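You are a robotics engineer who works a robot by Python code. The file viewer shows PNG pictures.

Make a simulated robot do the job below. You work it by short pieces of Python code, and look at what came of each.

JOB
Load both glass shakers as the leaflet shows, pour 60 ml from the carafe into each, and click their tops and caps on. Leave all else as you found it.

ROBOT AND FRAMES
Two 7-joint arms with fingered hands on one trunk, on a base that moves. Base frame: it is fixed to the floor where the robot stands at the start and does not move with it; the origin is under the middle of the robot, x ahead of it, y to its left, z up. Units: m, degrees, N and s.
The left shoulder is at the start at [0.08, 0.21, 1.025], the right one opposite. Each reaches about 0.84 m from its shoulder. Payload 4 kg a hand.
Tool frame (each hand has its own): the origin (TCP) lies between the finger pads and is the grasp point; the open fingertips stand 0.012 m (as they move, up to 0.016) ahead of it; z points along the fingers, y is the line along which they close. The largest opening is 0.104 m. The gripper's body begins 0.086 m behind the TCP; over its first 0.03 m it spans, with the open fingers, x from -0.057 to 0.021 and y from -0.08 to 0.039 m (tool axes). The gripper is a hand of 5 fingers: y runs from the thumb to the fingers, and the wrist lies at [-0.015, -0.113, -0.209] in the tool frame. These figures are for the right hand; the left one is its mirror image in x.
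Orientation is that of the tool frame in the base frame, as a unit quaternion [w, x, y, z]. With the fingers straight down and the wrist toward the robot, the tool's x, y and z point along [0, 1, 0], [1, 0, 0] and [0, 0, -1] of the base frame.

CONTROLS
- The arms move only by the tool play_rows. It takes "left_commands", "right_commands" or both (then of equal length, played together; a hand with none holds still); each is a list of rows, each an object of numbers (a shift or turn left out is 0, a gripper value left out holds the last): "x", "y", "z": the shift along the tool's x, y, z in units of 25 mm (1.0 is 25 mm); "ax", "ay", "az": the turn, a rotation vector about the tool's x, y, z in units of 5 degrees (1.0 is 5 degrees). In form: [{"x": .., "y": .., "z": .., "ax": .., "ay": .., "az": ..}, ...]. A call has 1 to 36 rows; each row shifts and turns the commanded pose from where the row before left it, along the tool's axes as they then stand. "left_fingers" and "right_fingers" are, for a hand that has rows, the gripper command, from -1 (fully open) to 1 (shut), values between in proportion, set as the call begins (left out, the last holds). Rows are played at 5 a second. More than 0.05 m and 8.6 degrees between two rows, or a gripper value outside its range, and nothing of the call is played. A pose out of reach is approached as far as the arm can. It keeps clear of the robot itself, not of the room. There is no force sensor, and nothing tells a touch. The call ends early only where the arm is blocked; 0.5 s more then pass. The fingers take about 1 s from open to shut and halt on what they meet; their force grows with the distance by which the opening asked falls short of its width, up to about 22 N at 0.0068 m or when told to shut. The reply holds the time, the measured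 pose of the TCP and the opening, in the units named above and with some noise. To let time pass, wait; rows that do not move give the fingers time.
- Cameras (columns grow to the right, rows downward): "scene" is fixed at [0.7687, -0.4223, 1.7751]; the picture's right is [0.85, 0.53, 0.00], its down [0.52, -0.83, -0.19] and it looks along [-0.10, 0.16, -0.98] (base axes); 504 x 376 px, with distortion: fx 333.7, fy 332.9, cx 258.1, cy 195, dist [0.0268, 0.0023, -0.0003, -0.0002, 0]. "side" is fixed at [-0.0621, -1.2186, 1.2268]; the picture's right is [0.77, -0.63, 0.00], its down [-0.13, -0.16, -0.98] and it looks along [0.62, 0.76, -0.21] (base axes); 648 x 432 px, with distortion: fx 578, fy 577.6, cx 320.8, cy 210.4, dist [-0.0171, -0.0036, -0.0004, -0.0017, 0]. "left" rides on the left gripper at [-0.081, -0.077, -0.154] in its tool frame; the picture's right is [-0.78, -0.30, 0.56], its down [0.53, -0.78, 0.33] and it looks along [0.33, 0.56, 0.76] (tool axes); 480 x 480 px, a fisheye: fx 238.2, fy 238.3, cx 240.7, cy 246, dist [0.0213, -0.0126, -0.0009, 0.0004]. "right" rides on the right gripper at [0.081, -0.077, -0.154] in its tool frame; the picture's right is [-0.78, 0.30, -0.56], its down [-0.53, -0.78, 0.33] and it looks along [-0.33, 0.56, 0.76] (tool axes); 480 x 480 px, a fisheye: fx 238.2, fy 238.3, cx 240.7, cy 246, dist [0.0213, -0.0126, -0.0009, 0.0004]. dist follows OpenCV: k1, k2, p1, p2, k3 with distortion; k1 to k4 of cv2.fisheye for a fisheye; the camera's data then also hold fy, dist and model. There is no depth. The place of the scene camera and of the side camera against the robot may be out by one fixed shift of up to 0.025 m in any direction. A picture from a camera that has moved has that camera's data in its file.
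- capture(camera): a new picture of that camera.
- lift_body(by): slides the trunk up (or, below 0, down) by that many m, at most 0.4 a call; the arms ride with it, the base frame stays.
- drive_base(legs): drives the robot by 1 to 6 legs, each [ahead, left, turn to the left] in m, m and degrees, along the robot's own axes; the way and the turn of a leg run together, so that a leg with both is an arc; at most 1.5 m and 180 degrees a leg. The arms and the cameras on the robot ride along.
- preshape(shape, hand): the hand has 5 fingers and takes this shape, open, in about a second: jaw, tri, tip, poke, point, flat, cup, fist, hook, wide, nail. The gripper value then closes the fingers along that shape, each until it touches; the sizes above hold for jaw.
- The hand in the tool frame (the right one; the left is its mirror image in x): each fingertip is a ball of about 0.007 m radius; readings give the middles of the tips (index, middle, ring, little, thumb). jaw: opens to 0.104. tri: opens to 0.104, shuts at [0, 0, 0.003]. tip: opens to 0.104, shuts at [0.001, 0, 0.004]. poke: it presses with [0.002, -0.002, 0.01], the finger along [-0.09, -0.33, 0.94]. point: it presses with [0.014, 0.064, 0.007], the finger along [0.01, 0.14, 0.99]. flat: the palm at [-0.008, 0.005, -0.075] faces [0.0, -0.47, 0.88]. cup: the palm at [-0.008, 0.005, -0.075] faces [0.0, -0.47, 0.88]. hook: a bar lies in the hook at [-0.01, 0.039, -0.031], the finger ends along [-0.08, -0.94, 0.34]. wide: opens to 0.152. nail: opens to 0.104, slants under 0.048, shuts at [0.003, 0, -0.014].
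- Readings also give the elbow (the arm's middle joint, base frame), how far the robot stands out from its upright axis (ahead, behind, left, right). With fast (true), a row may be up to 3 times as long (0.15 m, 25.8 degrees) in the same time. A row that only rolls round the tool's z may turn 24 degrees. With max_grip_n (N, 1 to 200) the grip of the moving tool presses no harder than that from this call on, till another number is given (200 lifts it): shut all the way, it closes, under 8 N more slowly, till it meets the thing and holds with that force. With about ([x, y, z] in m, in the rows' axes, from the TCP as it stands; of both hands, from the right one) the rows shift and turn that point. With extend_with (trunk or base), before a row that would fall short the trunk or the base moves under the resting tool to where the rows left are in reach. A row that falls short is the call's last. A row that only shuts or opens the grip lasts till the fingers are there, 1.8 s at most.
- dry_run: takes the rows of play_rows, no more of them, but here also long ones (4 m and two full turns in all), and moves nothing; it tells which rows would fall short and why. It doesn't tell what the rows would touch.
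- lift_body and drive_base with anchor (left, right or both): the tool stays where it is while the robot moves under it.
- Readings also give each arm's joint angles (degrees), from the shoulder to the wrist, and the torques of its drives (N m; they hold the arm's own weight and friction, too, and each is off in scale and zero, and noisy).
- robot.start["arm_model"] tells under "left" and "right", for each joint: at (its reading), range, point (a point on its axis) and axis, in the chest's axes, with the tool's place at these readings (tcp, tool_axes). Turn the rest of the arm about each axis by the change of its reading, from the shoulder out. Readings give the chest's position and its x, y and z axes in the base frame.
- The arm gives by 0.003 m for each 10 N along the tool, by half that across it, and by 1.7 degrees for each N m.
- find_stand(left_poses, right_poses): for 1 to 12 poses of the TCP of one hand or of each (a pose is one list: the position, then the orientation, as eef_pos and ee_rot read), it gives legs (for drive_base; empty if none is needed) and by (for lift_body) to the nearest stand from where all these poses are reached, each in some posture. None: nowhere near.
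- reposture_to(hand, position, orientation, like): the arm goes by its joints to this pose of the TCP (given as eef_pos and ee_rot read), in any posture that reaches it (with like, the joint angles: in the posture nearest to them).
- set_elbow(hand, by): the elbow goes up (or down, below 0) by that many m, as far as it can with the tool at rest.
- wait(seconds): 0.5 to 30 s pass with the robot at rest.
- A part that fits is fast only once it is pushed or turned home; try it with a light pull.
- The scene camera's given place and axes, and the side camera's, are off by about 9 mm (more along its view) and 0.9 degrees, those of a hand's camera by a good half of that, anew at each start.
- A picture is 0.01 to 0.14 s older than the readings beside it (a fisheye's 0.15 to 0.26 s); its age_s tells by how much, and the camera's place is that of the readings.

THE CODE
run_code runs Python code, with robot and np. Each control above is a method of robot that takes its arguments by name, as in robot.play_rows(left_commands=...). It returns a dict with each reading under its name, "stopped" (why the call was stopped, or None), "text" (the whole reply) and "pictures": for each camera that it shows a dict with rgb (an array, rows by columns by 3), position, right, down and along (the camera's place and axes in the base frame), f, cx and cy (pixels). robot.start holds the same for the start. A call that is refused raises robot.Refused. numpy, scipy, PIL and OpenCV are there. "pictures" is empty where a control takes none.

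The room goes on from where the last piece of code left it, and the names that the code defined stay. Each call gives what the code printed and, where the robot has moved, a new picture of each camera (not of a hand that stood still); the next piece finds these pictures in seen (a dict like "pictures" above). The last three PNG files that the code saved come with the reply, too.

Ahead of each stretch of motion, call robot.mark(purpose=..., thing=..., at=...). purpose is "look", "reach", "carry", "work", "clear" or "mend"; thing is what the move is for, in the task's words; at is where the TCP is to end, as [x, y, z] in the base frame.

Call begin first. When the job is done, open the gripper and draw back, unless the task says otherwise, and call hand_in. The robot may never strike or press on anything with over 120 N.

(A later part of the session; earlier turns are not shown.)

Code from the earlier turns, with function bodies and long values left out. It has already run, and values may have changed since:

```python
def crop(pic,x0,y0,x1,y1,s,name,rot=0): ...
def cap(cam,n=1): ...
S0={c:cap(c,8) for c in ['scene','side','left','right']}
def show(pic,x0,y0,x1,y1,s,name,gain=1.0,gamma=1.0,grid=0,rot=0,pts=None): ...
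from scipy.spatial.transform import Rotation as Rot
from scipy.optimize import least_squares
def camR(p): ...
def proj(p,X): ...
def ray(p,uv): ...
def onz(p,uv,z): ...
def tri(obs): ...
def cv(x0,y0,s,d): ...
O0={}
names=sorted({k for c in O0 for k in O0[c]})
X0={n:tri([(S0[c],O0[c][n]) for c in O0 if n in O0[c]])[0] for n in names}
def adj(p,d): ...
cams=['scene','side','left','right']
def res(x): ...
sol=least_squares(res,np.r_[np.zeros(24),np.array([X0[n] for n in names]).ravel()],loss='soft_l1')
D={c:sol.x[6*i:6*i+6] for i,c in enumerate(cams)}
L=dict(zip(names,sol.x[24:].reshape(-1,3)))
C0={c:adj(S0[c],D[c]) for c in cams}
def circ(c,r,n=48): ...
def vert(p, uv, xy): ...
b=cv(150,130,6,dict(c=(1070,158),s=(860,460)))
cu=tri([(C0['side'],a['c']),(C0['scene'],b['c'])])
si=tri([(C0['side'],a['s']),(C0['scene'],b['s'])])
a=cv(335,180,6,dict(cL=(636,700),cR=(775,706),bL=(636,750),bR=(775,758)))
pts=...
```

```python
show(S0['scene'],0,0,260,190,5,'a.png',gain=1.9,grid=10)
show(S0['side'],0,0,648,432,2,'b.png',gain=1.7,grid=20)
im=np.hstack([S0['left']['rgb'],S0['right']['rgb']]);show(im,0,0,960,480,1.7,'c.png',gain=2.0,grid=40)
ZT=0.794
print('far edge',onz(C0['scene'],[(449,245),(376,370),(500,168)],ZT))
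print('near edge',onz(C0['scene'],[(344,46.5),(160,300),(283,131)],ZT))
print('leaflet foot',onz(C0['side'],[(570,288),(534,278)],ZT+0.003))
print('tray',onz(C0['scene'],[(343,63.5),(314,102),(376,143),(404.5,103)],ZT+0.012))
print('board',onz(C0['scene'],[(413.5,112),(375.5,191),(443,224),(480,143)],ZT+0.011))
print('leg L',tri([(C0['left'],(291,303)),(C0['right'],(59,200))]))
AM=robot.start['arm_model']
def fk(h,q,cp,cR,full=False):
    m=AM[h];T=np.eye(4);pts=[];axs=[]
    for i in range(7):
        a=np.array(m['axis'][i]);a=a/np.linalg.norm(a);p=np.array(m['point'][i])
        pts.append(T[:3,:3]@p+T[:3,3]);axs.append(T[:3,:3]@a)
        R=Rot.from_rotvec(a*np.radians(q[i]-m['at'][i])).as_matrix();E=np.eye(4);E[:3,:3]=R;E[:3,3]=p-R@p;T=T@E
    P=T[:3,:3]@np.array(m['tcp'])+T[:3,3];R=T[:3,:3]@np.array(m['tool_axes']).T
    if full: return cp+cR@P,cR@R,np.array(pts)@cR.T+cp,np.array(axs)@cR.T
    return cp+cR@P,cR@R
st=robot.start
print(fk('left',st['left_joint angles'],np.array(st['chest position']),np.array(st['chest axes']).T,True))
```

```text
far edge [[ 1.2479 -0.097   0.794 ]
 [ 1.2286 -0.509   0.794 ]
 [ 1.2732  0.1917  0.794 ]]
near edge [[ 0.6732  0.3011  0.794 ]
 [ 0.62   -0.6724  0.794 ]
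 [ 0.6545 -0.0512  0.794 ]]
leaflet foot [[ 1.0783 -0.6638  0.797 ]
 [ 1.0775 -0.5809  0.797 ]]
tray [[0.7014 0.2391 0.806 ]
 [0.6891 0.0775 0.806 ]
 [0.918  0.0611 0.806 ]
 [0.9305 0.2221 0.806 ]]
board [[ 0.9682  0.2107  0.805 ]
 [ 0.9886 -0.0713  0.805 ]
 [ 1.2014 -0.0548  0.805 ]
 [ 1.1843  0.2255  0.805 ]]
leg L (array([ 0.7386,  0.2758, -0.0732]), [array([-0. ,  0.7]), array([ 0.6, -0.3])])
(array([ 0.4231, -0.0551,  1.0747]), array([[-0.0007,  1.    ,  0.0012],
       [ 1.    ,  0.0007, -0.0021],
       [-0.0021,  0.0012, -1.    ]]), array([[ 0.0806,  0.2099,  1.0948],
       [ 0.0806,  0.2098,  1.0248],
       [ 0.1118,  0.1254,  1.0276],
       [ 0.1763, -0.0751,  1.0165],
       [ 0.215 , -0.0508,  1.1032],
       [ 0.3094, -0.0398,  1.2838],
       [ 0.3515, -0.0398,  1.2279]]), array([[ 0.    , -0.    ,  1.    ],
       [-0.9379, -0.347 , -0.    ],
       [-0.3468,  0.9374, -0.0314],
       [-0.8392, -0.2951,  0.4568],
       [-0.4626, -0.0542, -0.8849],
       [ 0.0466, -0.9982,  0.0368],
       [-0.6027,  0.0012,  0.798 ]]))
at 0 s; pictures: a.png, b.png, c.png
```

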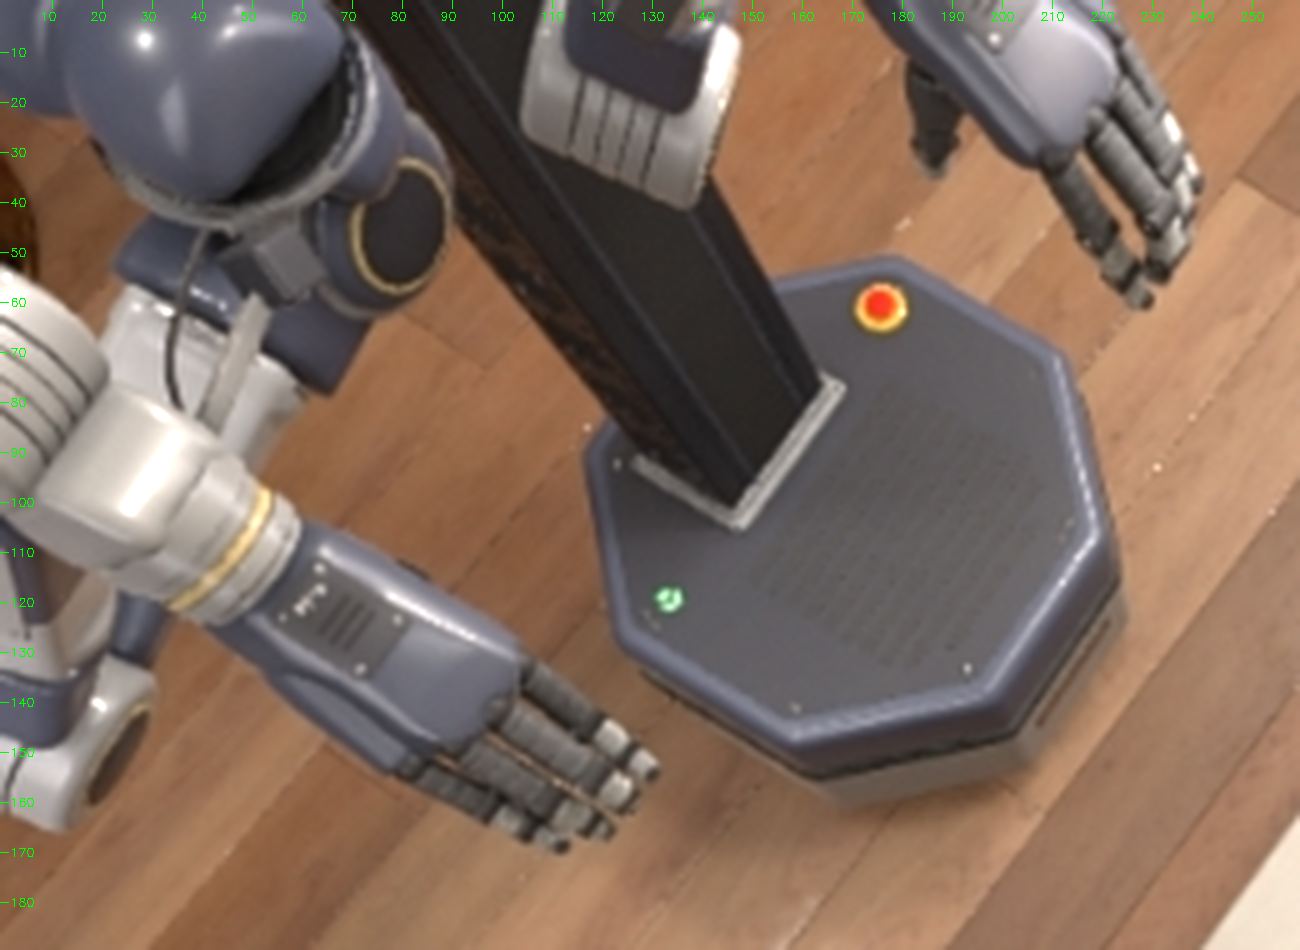

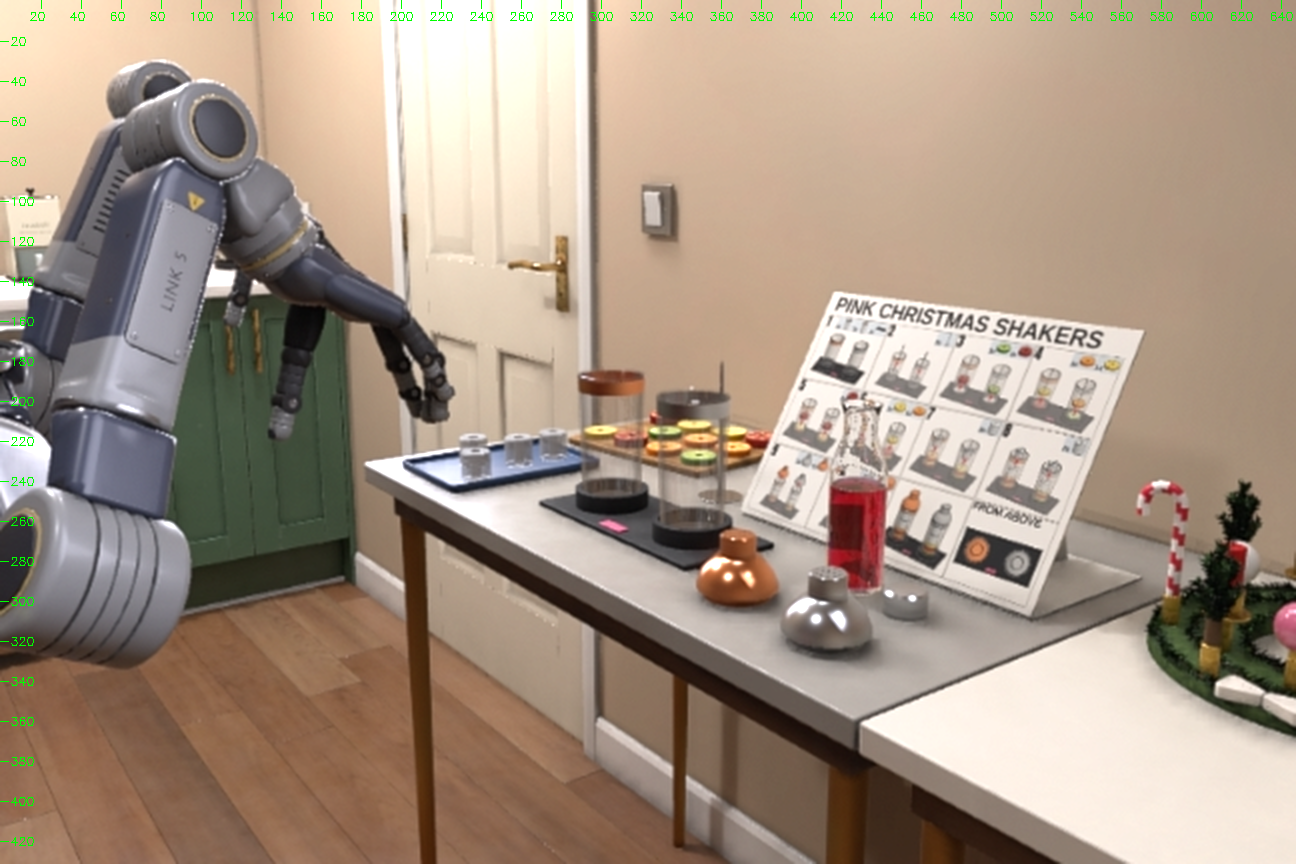

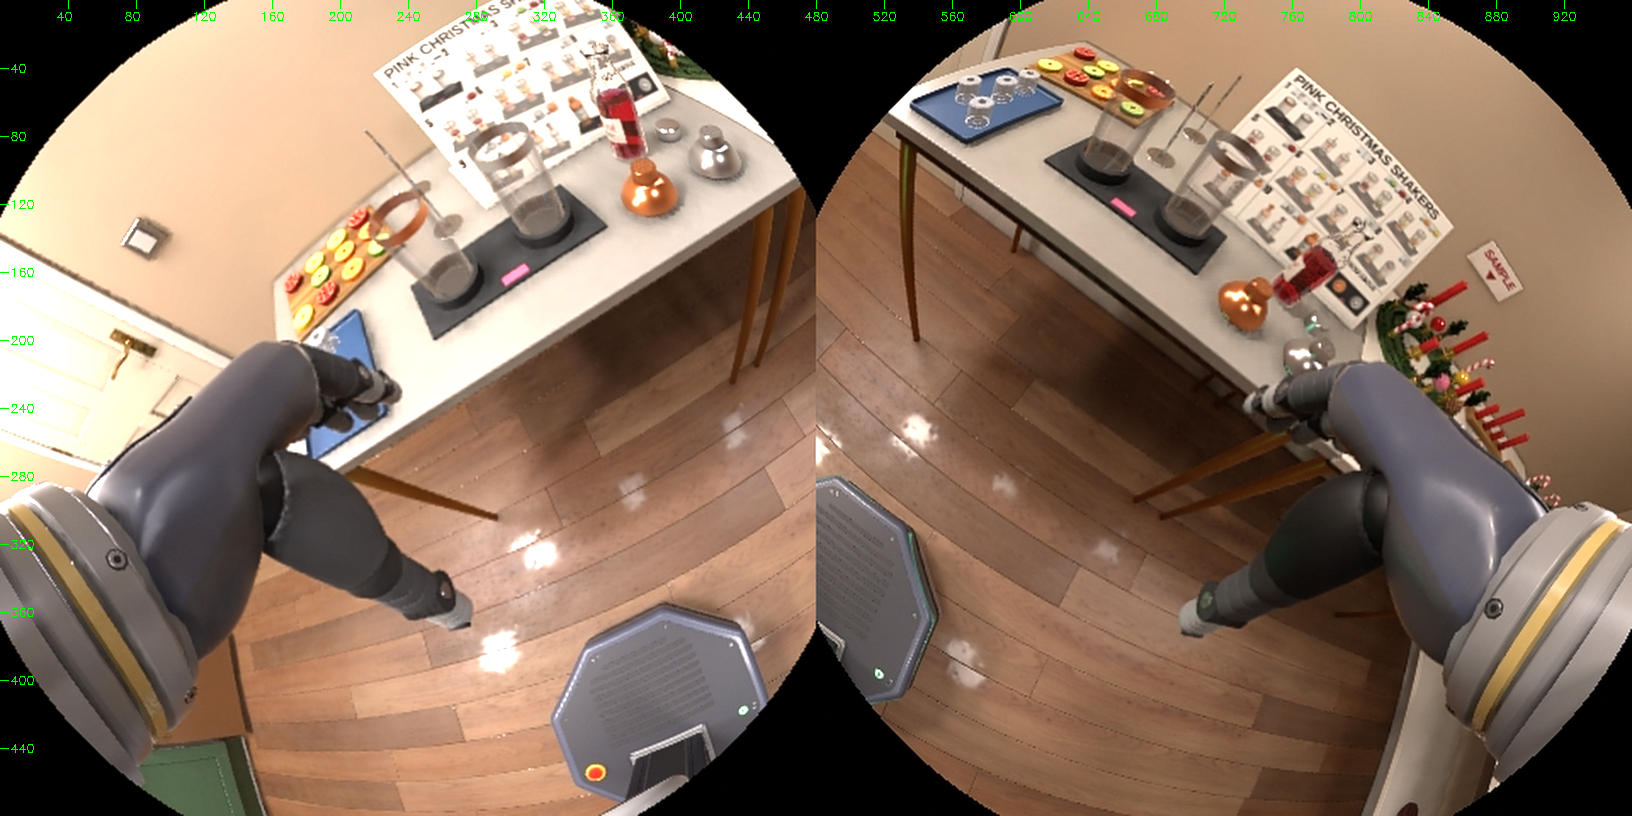

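```python
def Rz(d): return Rot.from_euler('z',d,degrees=True).as_matrix()
RD=np.array([[0,1,0],[1,0,0],[0,0,-1.]]).T
def down(yaw,pitch=0,roll=0):
    # yaw: heading of tool y (wrist->fingers); pitch>0 tips tool z forward (hand flatter)
    return Rz(yaw)@RD@Rot.from_euler('x',-pitch,degrees=True).as_matrix()@Rot.from_euler('y',roll,degrees=True).as_matrix()
def ik(h,P,R,cp,cR,q0,it=60,margin=2):
    rg=np.array(AM[h]['range']);q=np.array(q0,float)
    for i in range(it):
        p,r,pts,axs=fk(h,q,cp,cR,True)
        e=np.r_[P-p,0.3*Rot.from_matrix(R@r.T).as_rotvec()]
        if np.linalg.norm(e)<2e-4: break
        J=np.vstack([np.cross(axs,p-pts).T,0.3*axs.T])
        dq=J.T@np.linalg.solve(J@J.T+1e-4*np.eye(6),e)
        dq=np.degrees(dq);m=np.abs(dq).max()
        if m>15:dq*=15/m
        q=np.clip(q+dq,rg[:,0]+margin,rg[:,1]-margin)
    return q,np.linalg.norm(e),pts
def marg(h,q):
    rg=np.array(AM[h]['range']);return np.minimum(q-rg[:,0],rg[:,1]-q)
rng=np.random.default_rng(0)
def iks(h,P,R,cp,cR,n=12):
    rg=np.array(AM[h]['range']);out=[]
    for k in range(n):
        q0=np.array(AM[h]['at'])*rng.uniform(0,1)+rng.normal(0,25,7);q0[3]=80
        q,e,pts=ik(h,np.array(P),R,cp,cR,np.clip(q0,rg[:,0],rg[:,1]))
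        if e<1e-3: out.append((marg(h,q).min(),q,pts[3]))
    out.sort(key=lambda t:-t[0]);return out
CU=np.array([0.8085,-0.1097,0.963]);SI=np.array([0.8011,-0.2692,0.963])
print(down(0,20))
def test(stand,items):
    cp=np.array([stand[0],stand[1],stand[3]]);cR=Rz(stand[2])
    for h,n,P,yaws in items:
        s=''
        for y in yaws:
            o=iks(h,P,down(y),cp,cR,5)
            s+=' | %d: '%y+('m%.0f j4=%.0f ez=%.2f'%(o[0][0],o[0][1][3],o[0][2][2]) if o else '--')
        print(h,n,s)
items=[('left','skB',[1.122,-0.155,0.96],[-40,-20]),('left','skBup',[1.05,-0.155,1.15],[-40,-20]),('left','cuUp',[0.81,-0.11,1.15],[-60,-40]),('left','siUp',[0.8,-0.27,1.15],[-60,-40]),
('left','R2',[1.151,0.19,0.81],[-40,0,45]),('left','R3',[1.164,-0.016,0.81],[-40,0]),('left','Y2',[1.15,0.12,0.81],[-40,0]),('left','R1',[1.014,0.11,0.81],[-40,0]),('left','I1',[0.744,0.113,0.83],[-60,-40,0]),('left','cu',[0.81,-0.11,0.98],[-60,-40]),('left','si',[0.8,-0.27,0.98],[-60,-40]),('left','cap',[1.163,-0.349,0.805],[-70,-90])]
for stand in [(0.46,-0.08,0,1.25),(0.46,-0.08,-15,1.25)]:
    print(stand);test(stand,items)
```

```text
[[ 0.      0.9397  0.342 ]
 [ 1.      0.      0.    ]
 [ 0.      0.342  -0.9397]]
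(0.46, -0.08, 0, 1.25)
left skB  | -40: m37 j4=39 ez=1.09 | -20: m42 j4=44 ez=1.10
left skBup  | -40: m27 j4=63 ez=1.22 | -20: m21 j4=65 ez=1.15
left cuUp  | -60: m2 j4=115 ez=1.23 | -40: m2 j4=118 ez=1.16
left siUp  | -60: m12 j4=93 ez=1.16 | -40: m14 j4=93 ez=1.14
left R2  | -40: -- | 0: m36 j4=38 ez=1.03 | 45: m27 j4=29 ez=1.08
left R3  | -40: -- | 0: m23 j4=25 ez=1.06
left Y2  | -40: m16 j4=18 ez=1.08 | 0: m39 j4=41 ez=1.03
left R1  | -40: m51 j4=71 ez=0.98 | 0: m56 j4=81 ez=0.98
left I1  | -60: m30 j4=117 ez=1.01 | -40: m25 j4=122 ez=0.99 | 0: m20 j4=127 ez=1.04
left cu  | -60: m15 j4=118 ez=0.96 | -40: m16 j4=122 ez=0.97
left si  | -60: m26 j4=96 ez=1.00 | -40: m24 j4=96 ez=0.99
left cap  | -70: -- | -90: --
(0.46, -0.08, -15, 1.25)
left skB  | -40: m40 j4=62 ez=1.09 | -20: m45 j4=65 ez=1.09
left skBup  | -40: m13 j4=80 ez=1.16 | -20: m24 j4=82 ez=1.30
left cuUp  | -60: m2 j4=127 ez=1.25 | -40: m2 j4=129 ez=1.18
left siUp  | -60: m2 j4=105 ez=1.13 | -40: m16 j4=104 ez=1.16
left R2  | -40: m32 j4=34 ez=1.04 | 0: m53 j4=55 ez=1.01 | 45: m49 j4=51 ez=1.00
left R3  | -40: m39 j4=41 ez=1.11 | 0: m49 j4=51 ez=1.05
left Y2  | -40: m41 j4=43 ez=1.03 | 0: m57 j4=59 ez=1.07
left R1  | -40: m42 j4=82 ez=0.96 | 0: m54 j4=92 ez=0.98
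left I1  | -60: m23 j4=120 ez=0.99 | -40: m22 j4=125 ez=1.04 | 0: m11 j4=130 ez=1.09
left cu  | -60: m10 j4=130 ez=0.95 | -40: m13 j4=133 ez=0.95
left si  | -60: m21 j4=108 ez=0.99 | -40: m21 j4=107 ez=0.99
left cap  | -70: -- | -90: --
at 0 s; pictures: none, as the robot has not moved
```

```python
def swivel_family(h,P,R,stand,n=30):
    cp=np.array([stand[0],stand[1],stand[3]]);cR=Rz(stand[2])
    o=iks(h,P,R,cp,cR,n);return o
for stand in [(0.46,-0.08,-10,1.32)]:
  for n,P in [('skA',[0.952,-0.154,0.965]),('cuUp',[0.81,-0.11,1.15]),('cu',[0.81,-0.11,0.98]),('si',[0.8,-0.27,0.98]),('R2',[1.151,0.19,0.81]),('R3',[1.164,-0.016,0.81]),('G1',[1.024,-0.03,0.81]),('I1',[0.744,0.113,0.83])]:
    o=swivel_family('left',P,down(-41),stand,16)
    print(n)
    o.sort(key=lambda t:t[2][1])
    for m,q,e in o[::2]: print('   ',round(m),np.round(q),np.round(e,2))
r=robot.dry_run(left_commands=[{'x':2,'y':1,'z':2}]);print(r['text']);print(r.keys())
```

```text
skA
    39 [-67.  35.  65.  93. -12. -76. -34.] [ 0.59 -0.05  1.07]
    38 [-61.  30.  54.  93.  -8. -77. -28.] [ 0.6  -0.02  1.05]
    37 [-55.  26.  44.  93.  -5. -78. -24.] [ 0.61 -0.    1.05]
    37 [-46.  24.  32.  93.  -1. -78. -19.] [0.62 0.02 1.04]
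    37 [-41.  23.  26.  93.   0. -78. -17.] [0.63 0.03 1.04]
    37 [-40.  22.  24.  93.   1. -78. -16.] [0.63 0.04 1.04]
    37 [-31.  21.  13.  93.   3. -78. -13.] [0.64 0.05 1.03]
    37 [-22.  21.   1.  93.   6. -78. -10.] [0.65 0.07 1.03]
cuUp
    3 [ -82.   57.   58.  130.  -44. -112.  -45.] [ 0.55 -0.13  1.15]
    2 [ -81.   56.   56.  130.  -43. -113.  -44.] [ 0.55 -0.13  1.14]
    2 [ -81.   56.   56.  130.  -43. -113.  -44.] [ 0.55 -0.13  1.14]
    2 [ -81.   56.   56.  130.  -43. -113.  -44.] [ 0.55 -0.13  1.14]
    2 [  19.   56.  -56.  130.   43. -113.   44.] [0.81 0.17 1.14]
    2 [  19.   56.  -56.  130.   43. -113.   44.] [0.81 0.17 1.14]
cu
    2 [-105.   58.  112.  123.  -21.  -71.  -60.] [ 0.45 -0.11  1.17]
    2 [-105.   58.  112.  123.  -21.  -71.  -60.] [ 0.45 -0.11  1.17]
    24 [ -2.  -4. -28. 123.  -1. -83.  -2.] [0.54 0.13 1.02]
    24 [-17.  -4. -14. 123.  -0. -83.  -1.] [0.54 0.14 1.02]
    24 [-23.  -3.  -7. 123.  -0. -83.  -0.] [0.54 0.14 1.02]
    24 [-43.  -3.  11. 123.   0. -83.   1.] [0.55 0.14 1.02]
    24 [-70.  -4.  38. 123.   1. -83.   3.] [0.56 0.15 1.02]
    15 [-92.  -7.  58. 123.   2. -83.   6.] [0.57 0.16 1.02]
si
    16 [ 72. -50. -95.  99. -40. -64. -19.] [ 0.45 -0.08  1.13]
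    3 [-104.   37.   70.   99.  -32.  -72.   -7.] [ 0.49 -0.04  1.08]
    19 [-88.  24.  44.  99. -23. -79.   7.] [0.55 0.01 1.04]
    23 [-84.  23.  39.  99. -22. -80.   9.] [0.55 0.01 1.04]
    25 [-82.  23.  36.  99. -21. -80.   9.] [0.56 0.01 1.04]
    33 [-68.  20.  18.  99. -17. -82.  15.] [0.59 0.03 1.03]
    32 [-57.  19.   4.  99. -14. -83.  19.] [0.6  0.04 1.03]
    30 [-19.  24. -43.  99.  -3. -85.  33.] [0.68 0.07 1.04]
R2
R3
    3 [  2.  59.  67.   5. -26. -37. -65.] [0.82 0.06 1.16]
    3 [  3.  58.  47.   5.  -7. -37. -64.] [0.82 0.07 1.15]
    3 [  3.  58.  43.   5.  -3. -37. -63.] [0.82 0.07 1.15]
    4 [  3.  57.  37.   6.   2. -37. -63.] [0.82 0.07 1.15]
    4 [  3.  57.  31.   6.   7. -37. -63.] [0.81 0.08 1.14]
    3 [  4.  57.  21.   5.  17. -37. -62.] [0.81 0.08 1.14]
    3 [  5.  57.   7.   5.  30. -37. -61.] [0.81 0.09 1.14]
    4 [  5.  57.  -3.   6.  38. -37. -60.] [0.81 0.1  1.14]
G1
    56 [-40.  32.  72.  65.   3. -59. -66.] [ 0.66 -0.02  1.06]
    56 [-37.  29.  65.  65.   6. -59. -62.] [0.65 0.   1.05]
    57 [-29.  23.  46.  65.  13. -58. -54.] [0.65 0.04 1.04]
    58 [-21.  21.  34.  65.  16. -57. -50.] [0.65 0.06 1.03]
    59 [-14.  20.  23.  65.  18. -56. -47.] [0.65 0.07 1.03]
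    61 [  4.  19.  -4.  65.  24. -54. -40.] [0.65 0.11 1.03]
    62 [ 10.  19. -12.  65.  26. -53. -38.] [0.65 0.12 1.03]
    63 [ 32.  24. -47.  65.  33. -48. -27.] [0.67 0.17 1.04]
I1
    34 [ 39. -32.   6. 111.  41. -73. -85.] [0.42 0.03 1.07]
    29 [   3.  -37.   22.  111. -131.   59.  111.] [0.38 0.13 1.09]
    23 [-16. -43.  28. 111.  51. -48. -58.] [0.38 0.2  1.11]
    22 [-20. -44.  28. 111.  52. -46. -56.] [0.38 0.22 1.12]
    20 [-25. -46.  29. 111.  52. -43. -53.] [0.38 0.24 1.12]
every row is in reach
left fingertips at the last pose, as now bent (base frame): [[0.506, -0.012, 1.021], [0.507, 0.005, 1.02], [0.508, 0.022, 1.024], [0.505, 0.037, 1.043], [0.389, -0.006, 1.022]]
dict_keys(['stopped', 'text', 'every row is in reach', 'left fingertips at the last pose, as now bent (base frame)', 'pictures'])
at 0 s; pictures: scene, side
```

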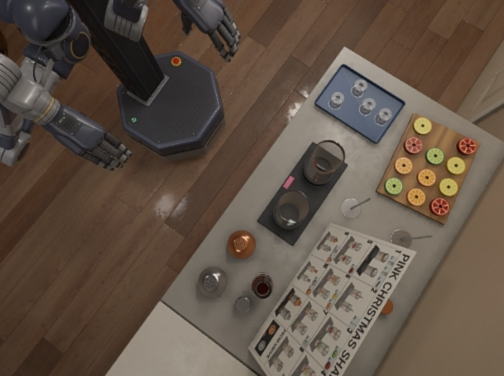

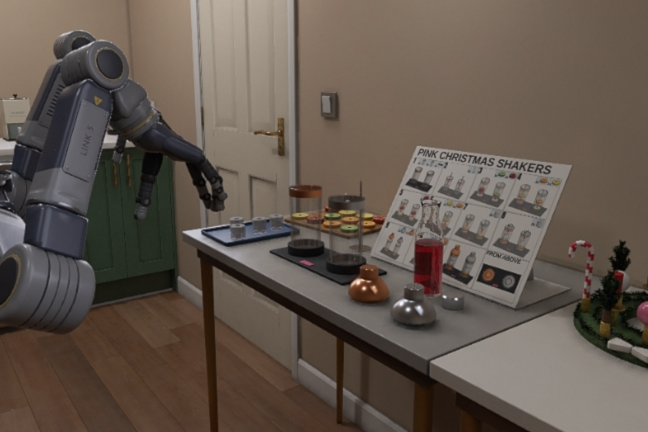

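```python
def rd(r,h):
    q=r[h+'_ee_rot'];return np.array(r[h+'_eef_pos']),Rot.from_quat([q[1],q[2],q[3],q[0]]).as_matrix()
def brief(r,hs=('left','right')):
    print('t',r.get('clock'),'stopped',r.get('stopped'),'base',r.get('robot x, y, heading'),'chest',r.get('chest position'))
    for h in hs:
        print(h,r[h+'_eef_pos'],r[h+'_ee_rot'],'w',r[h+'_grip_width'],r[h+'_shape'],'\n  q',r[h+'_joint angles'],'elbow',r[h+'_elbow'],'\n  tq',r[h+'_joint torques'],'\n  tips',r[h+'_fingertips'])
robot.mark(purpose='reach',thing='skewer',at=[0.952,-0.154,0.965])
r=robot.lift_body(by=0.255);print(r['stopped'])
r=robot.drive_base(legs=[[0.43,0,-15]]);print(r['text'])
r=robot.preshape(shape='tip',hand='left');brief(r)
```

```text
None
clock: 7.2
left_eef_pos: [0.8216, -0.2171, 1.3291]
left_ee_rot: [-0.001, 0.791, 0.611, 0.0]
left_grip_width: 0.1036
left_shape: jaw
left_fingertips: [[-0.006, 0.0577, 0.0031], [0.0115, 0.0591, 0.0039], [0.0277, 0.0602, -0.0003], [0.0432, 0.057, -0.0201], [0.0002, -0.0595, 0.002]]
left_joint angles: [-69.5, 91.8, 27.0, 82.0, -74.1, -115.5, -3.3]
left_joint torques: [-0.82, 13.06, -3.23, 0.25, -0.06, 0.81, -0.05]
left_elbow: [0.5778, -0.1725, 1.2709]
right_eef_pos: [0.6618, -0.5062, 1.2867]
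right_ee_rot: [-0.002, 0.79, 0.612, -0.001]
right_grip_width: 0.1038
right_shape: jaw
right_fingertips: [[0.006, 0.0581, 0.003], [-0.0107, 0.0596, 0.0033], [-0.0279, 0.0592, 0.0001], [-0.0426, 0.0561, -0.0193], [0.0003, -0.0589, 0.0024]]
right_joint angles: [83.0, 87.1, -28.4, 108.5, 91.5, -115.4, 21.4]
right_joint torques: [0.81, 9.75, 2.76, -1.25, -0.11, 1.05, 0.12]
right_elbow: [0.4006, -0.5728, 1.2482]
trunk travel left (down, up): [-0.655, 0.185]
robot x, y, heading: [0.4276, -0.0525, -14.3]
stands out: [0.501, 0.27, 0.29, 0.574]
chest position: [0.4263, -0.0567, 1.2789]
chest axes: [[0.968, -0.2509, -0.0021], [0.2509, 0.968, 0.0021], [0.0015, -0.0026, 1.0]]
t 8.1 stopped None base [0.4276, -0.0524, -14.3] chest [0.4255, -0.057, 1.2803]
left [0.8201, -0.2165, 1.3295] [-0.001, 0.791, 0.611, 0.0] w 0.0977 tip 
  q [-69.5, 91.8, 27.0, 82.0, -74.1, -115.5, -3.3] elbow [0.5778, -0.1725, 1.2709] 
  tq [0.06, 12.68, -3.05, 0.34, 0.0, 0.89, -0.03] 
  tips [[-0.0003, 0.0587, 0.0019], [0.0084, -0.0036, -0.0424], [0.0267, -0.0083, -0.0505], [0.0366, -0.0095, -0.0542], [0.0002, -0.0595, 0.002]]
right [0.659, -0.5049, 1.287] [-0.001, 0.791, 0.612, 0.0] w 0.1038 jaw 
  q [83.0, 87.1, -28.5, 108.5, 91.5, -115.4, 21.4] elbow [0.4006, -0.5728, 1.2482] 
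  tq [-0.2, 9.74, 2.32, -1.76, -0.23, 1.22, 0.09] 
  tips [[0.006, 0.0581, 0.003], [-0.0107, 0.0596, 0.0033], [-0.0279, 0.0592, 0.0001], [-0.0426, 0.0561, -0.0193], [0.0003, -0.0589, 0.0024]]
at 8 s; pictures: scene, right, left, side
```

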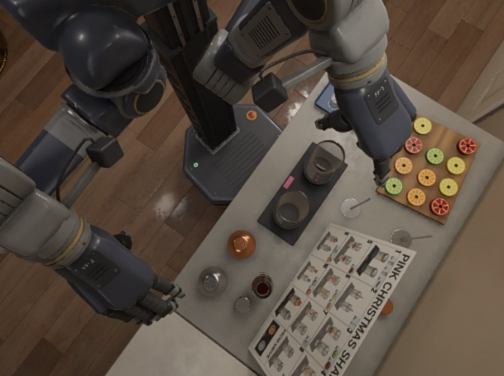

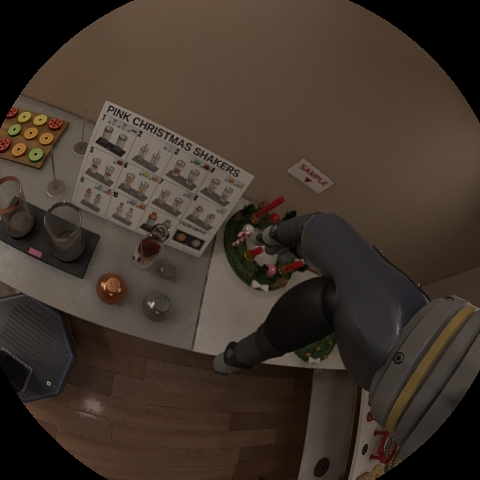

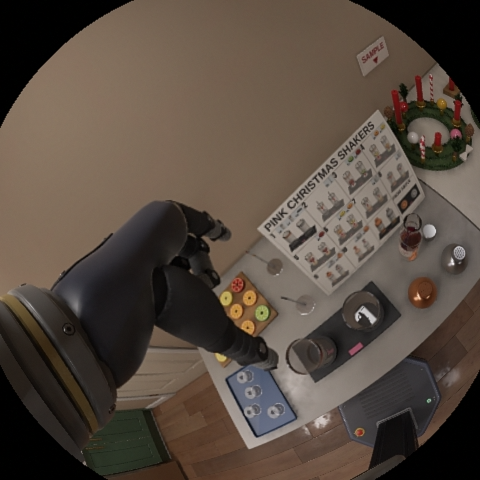

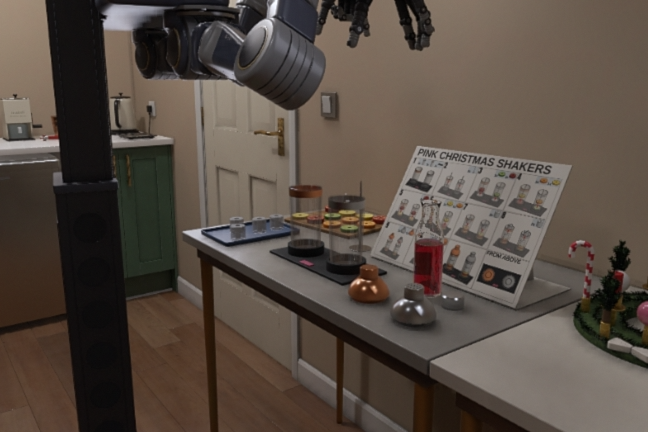

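```python
def cap(cam,n=1):
    acc=None;pos=[];Rs=[];tp=[];tr=[]
    for i in range(n):
        r=robot.capture(camera=cam)
        p=r['pictures'][cam]
        acc=p['rgb'].astype(float) if acc is None else acc+p['rgb']
        pos.append(p['position']);Rs.append(camR(p))
        if cam in('left','right') and cam+'_eef_pos' in r:
            a,b=rd(r,cam);tp.append(a);tr.append(b)
    p=dict(p); p['f32']=acc/n; p['rgb']=np.clip(acc/n+0.5,0,255).astype(np.uint8)
    p['position']=np.mean(pos,0);p['pos_sd']=np.std(pos,0);R=Rot.from_matrix(np.array(Rs)).mean().as_matrix();p['right'],p['down'],p['along']=R.T
    if tp: p['tp']=np.mean(tp,0);p['tR']=Rot.from_matrix(np.array(tr)).mean().as_matrix();p['tp_sd']=np.std(tp,0)
    p['cam']=cam;p['r']={k:v for k,v in r.items() if k!='pictures'}
    return p
S1={c:cap(c,6) for c in ['left','right']}
for c in S1: print(S1[c]['position'],S1[c]['pos_sd'],S1[c].get('tp'),S1[c].get('tp_sd'))
print(S1['left']['r'])
allp=np.array([L[n] for n in names])
q=adj(S1['left'],D['left']);show(q,200,240,400,450,7,'a.png',gain=1.8,grid=10,pts=proj(q,allp))
show(q,250,100,480,320,6,'b.png',gain=1.8,grid=10,pts=proj(q,allp))
q=adj(S1['right'],D['right']);show(q,0,90,260,330,6,'c.png',gain=1.8,grid=10,pts=proj(q,allp))
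```

```text
[ 0.726 -0.277  1.482] [0. 0. 0.] None None
[ 0.6064 -0.4081  1.4389] [0. 0. 0.] None None
{'stopped': None, 'text': 'taken', 'taken': ''}
at 16 s; pictures: a.png, b.png, c.png
```

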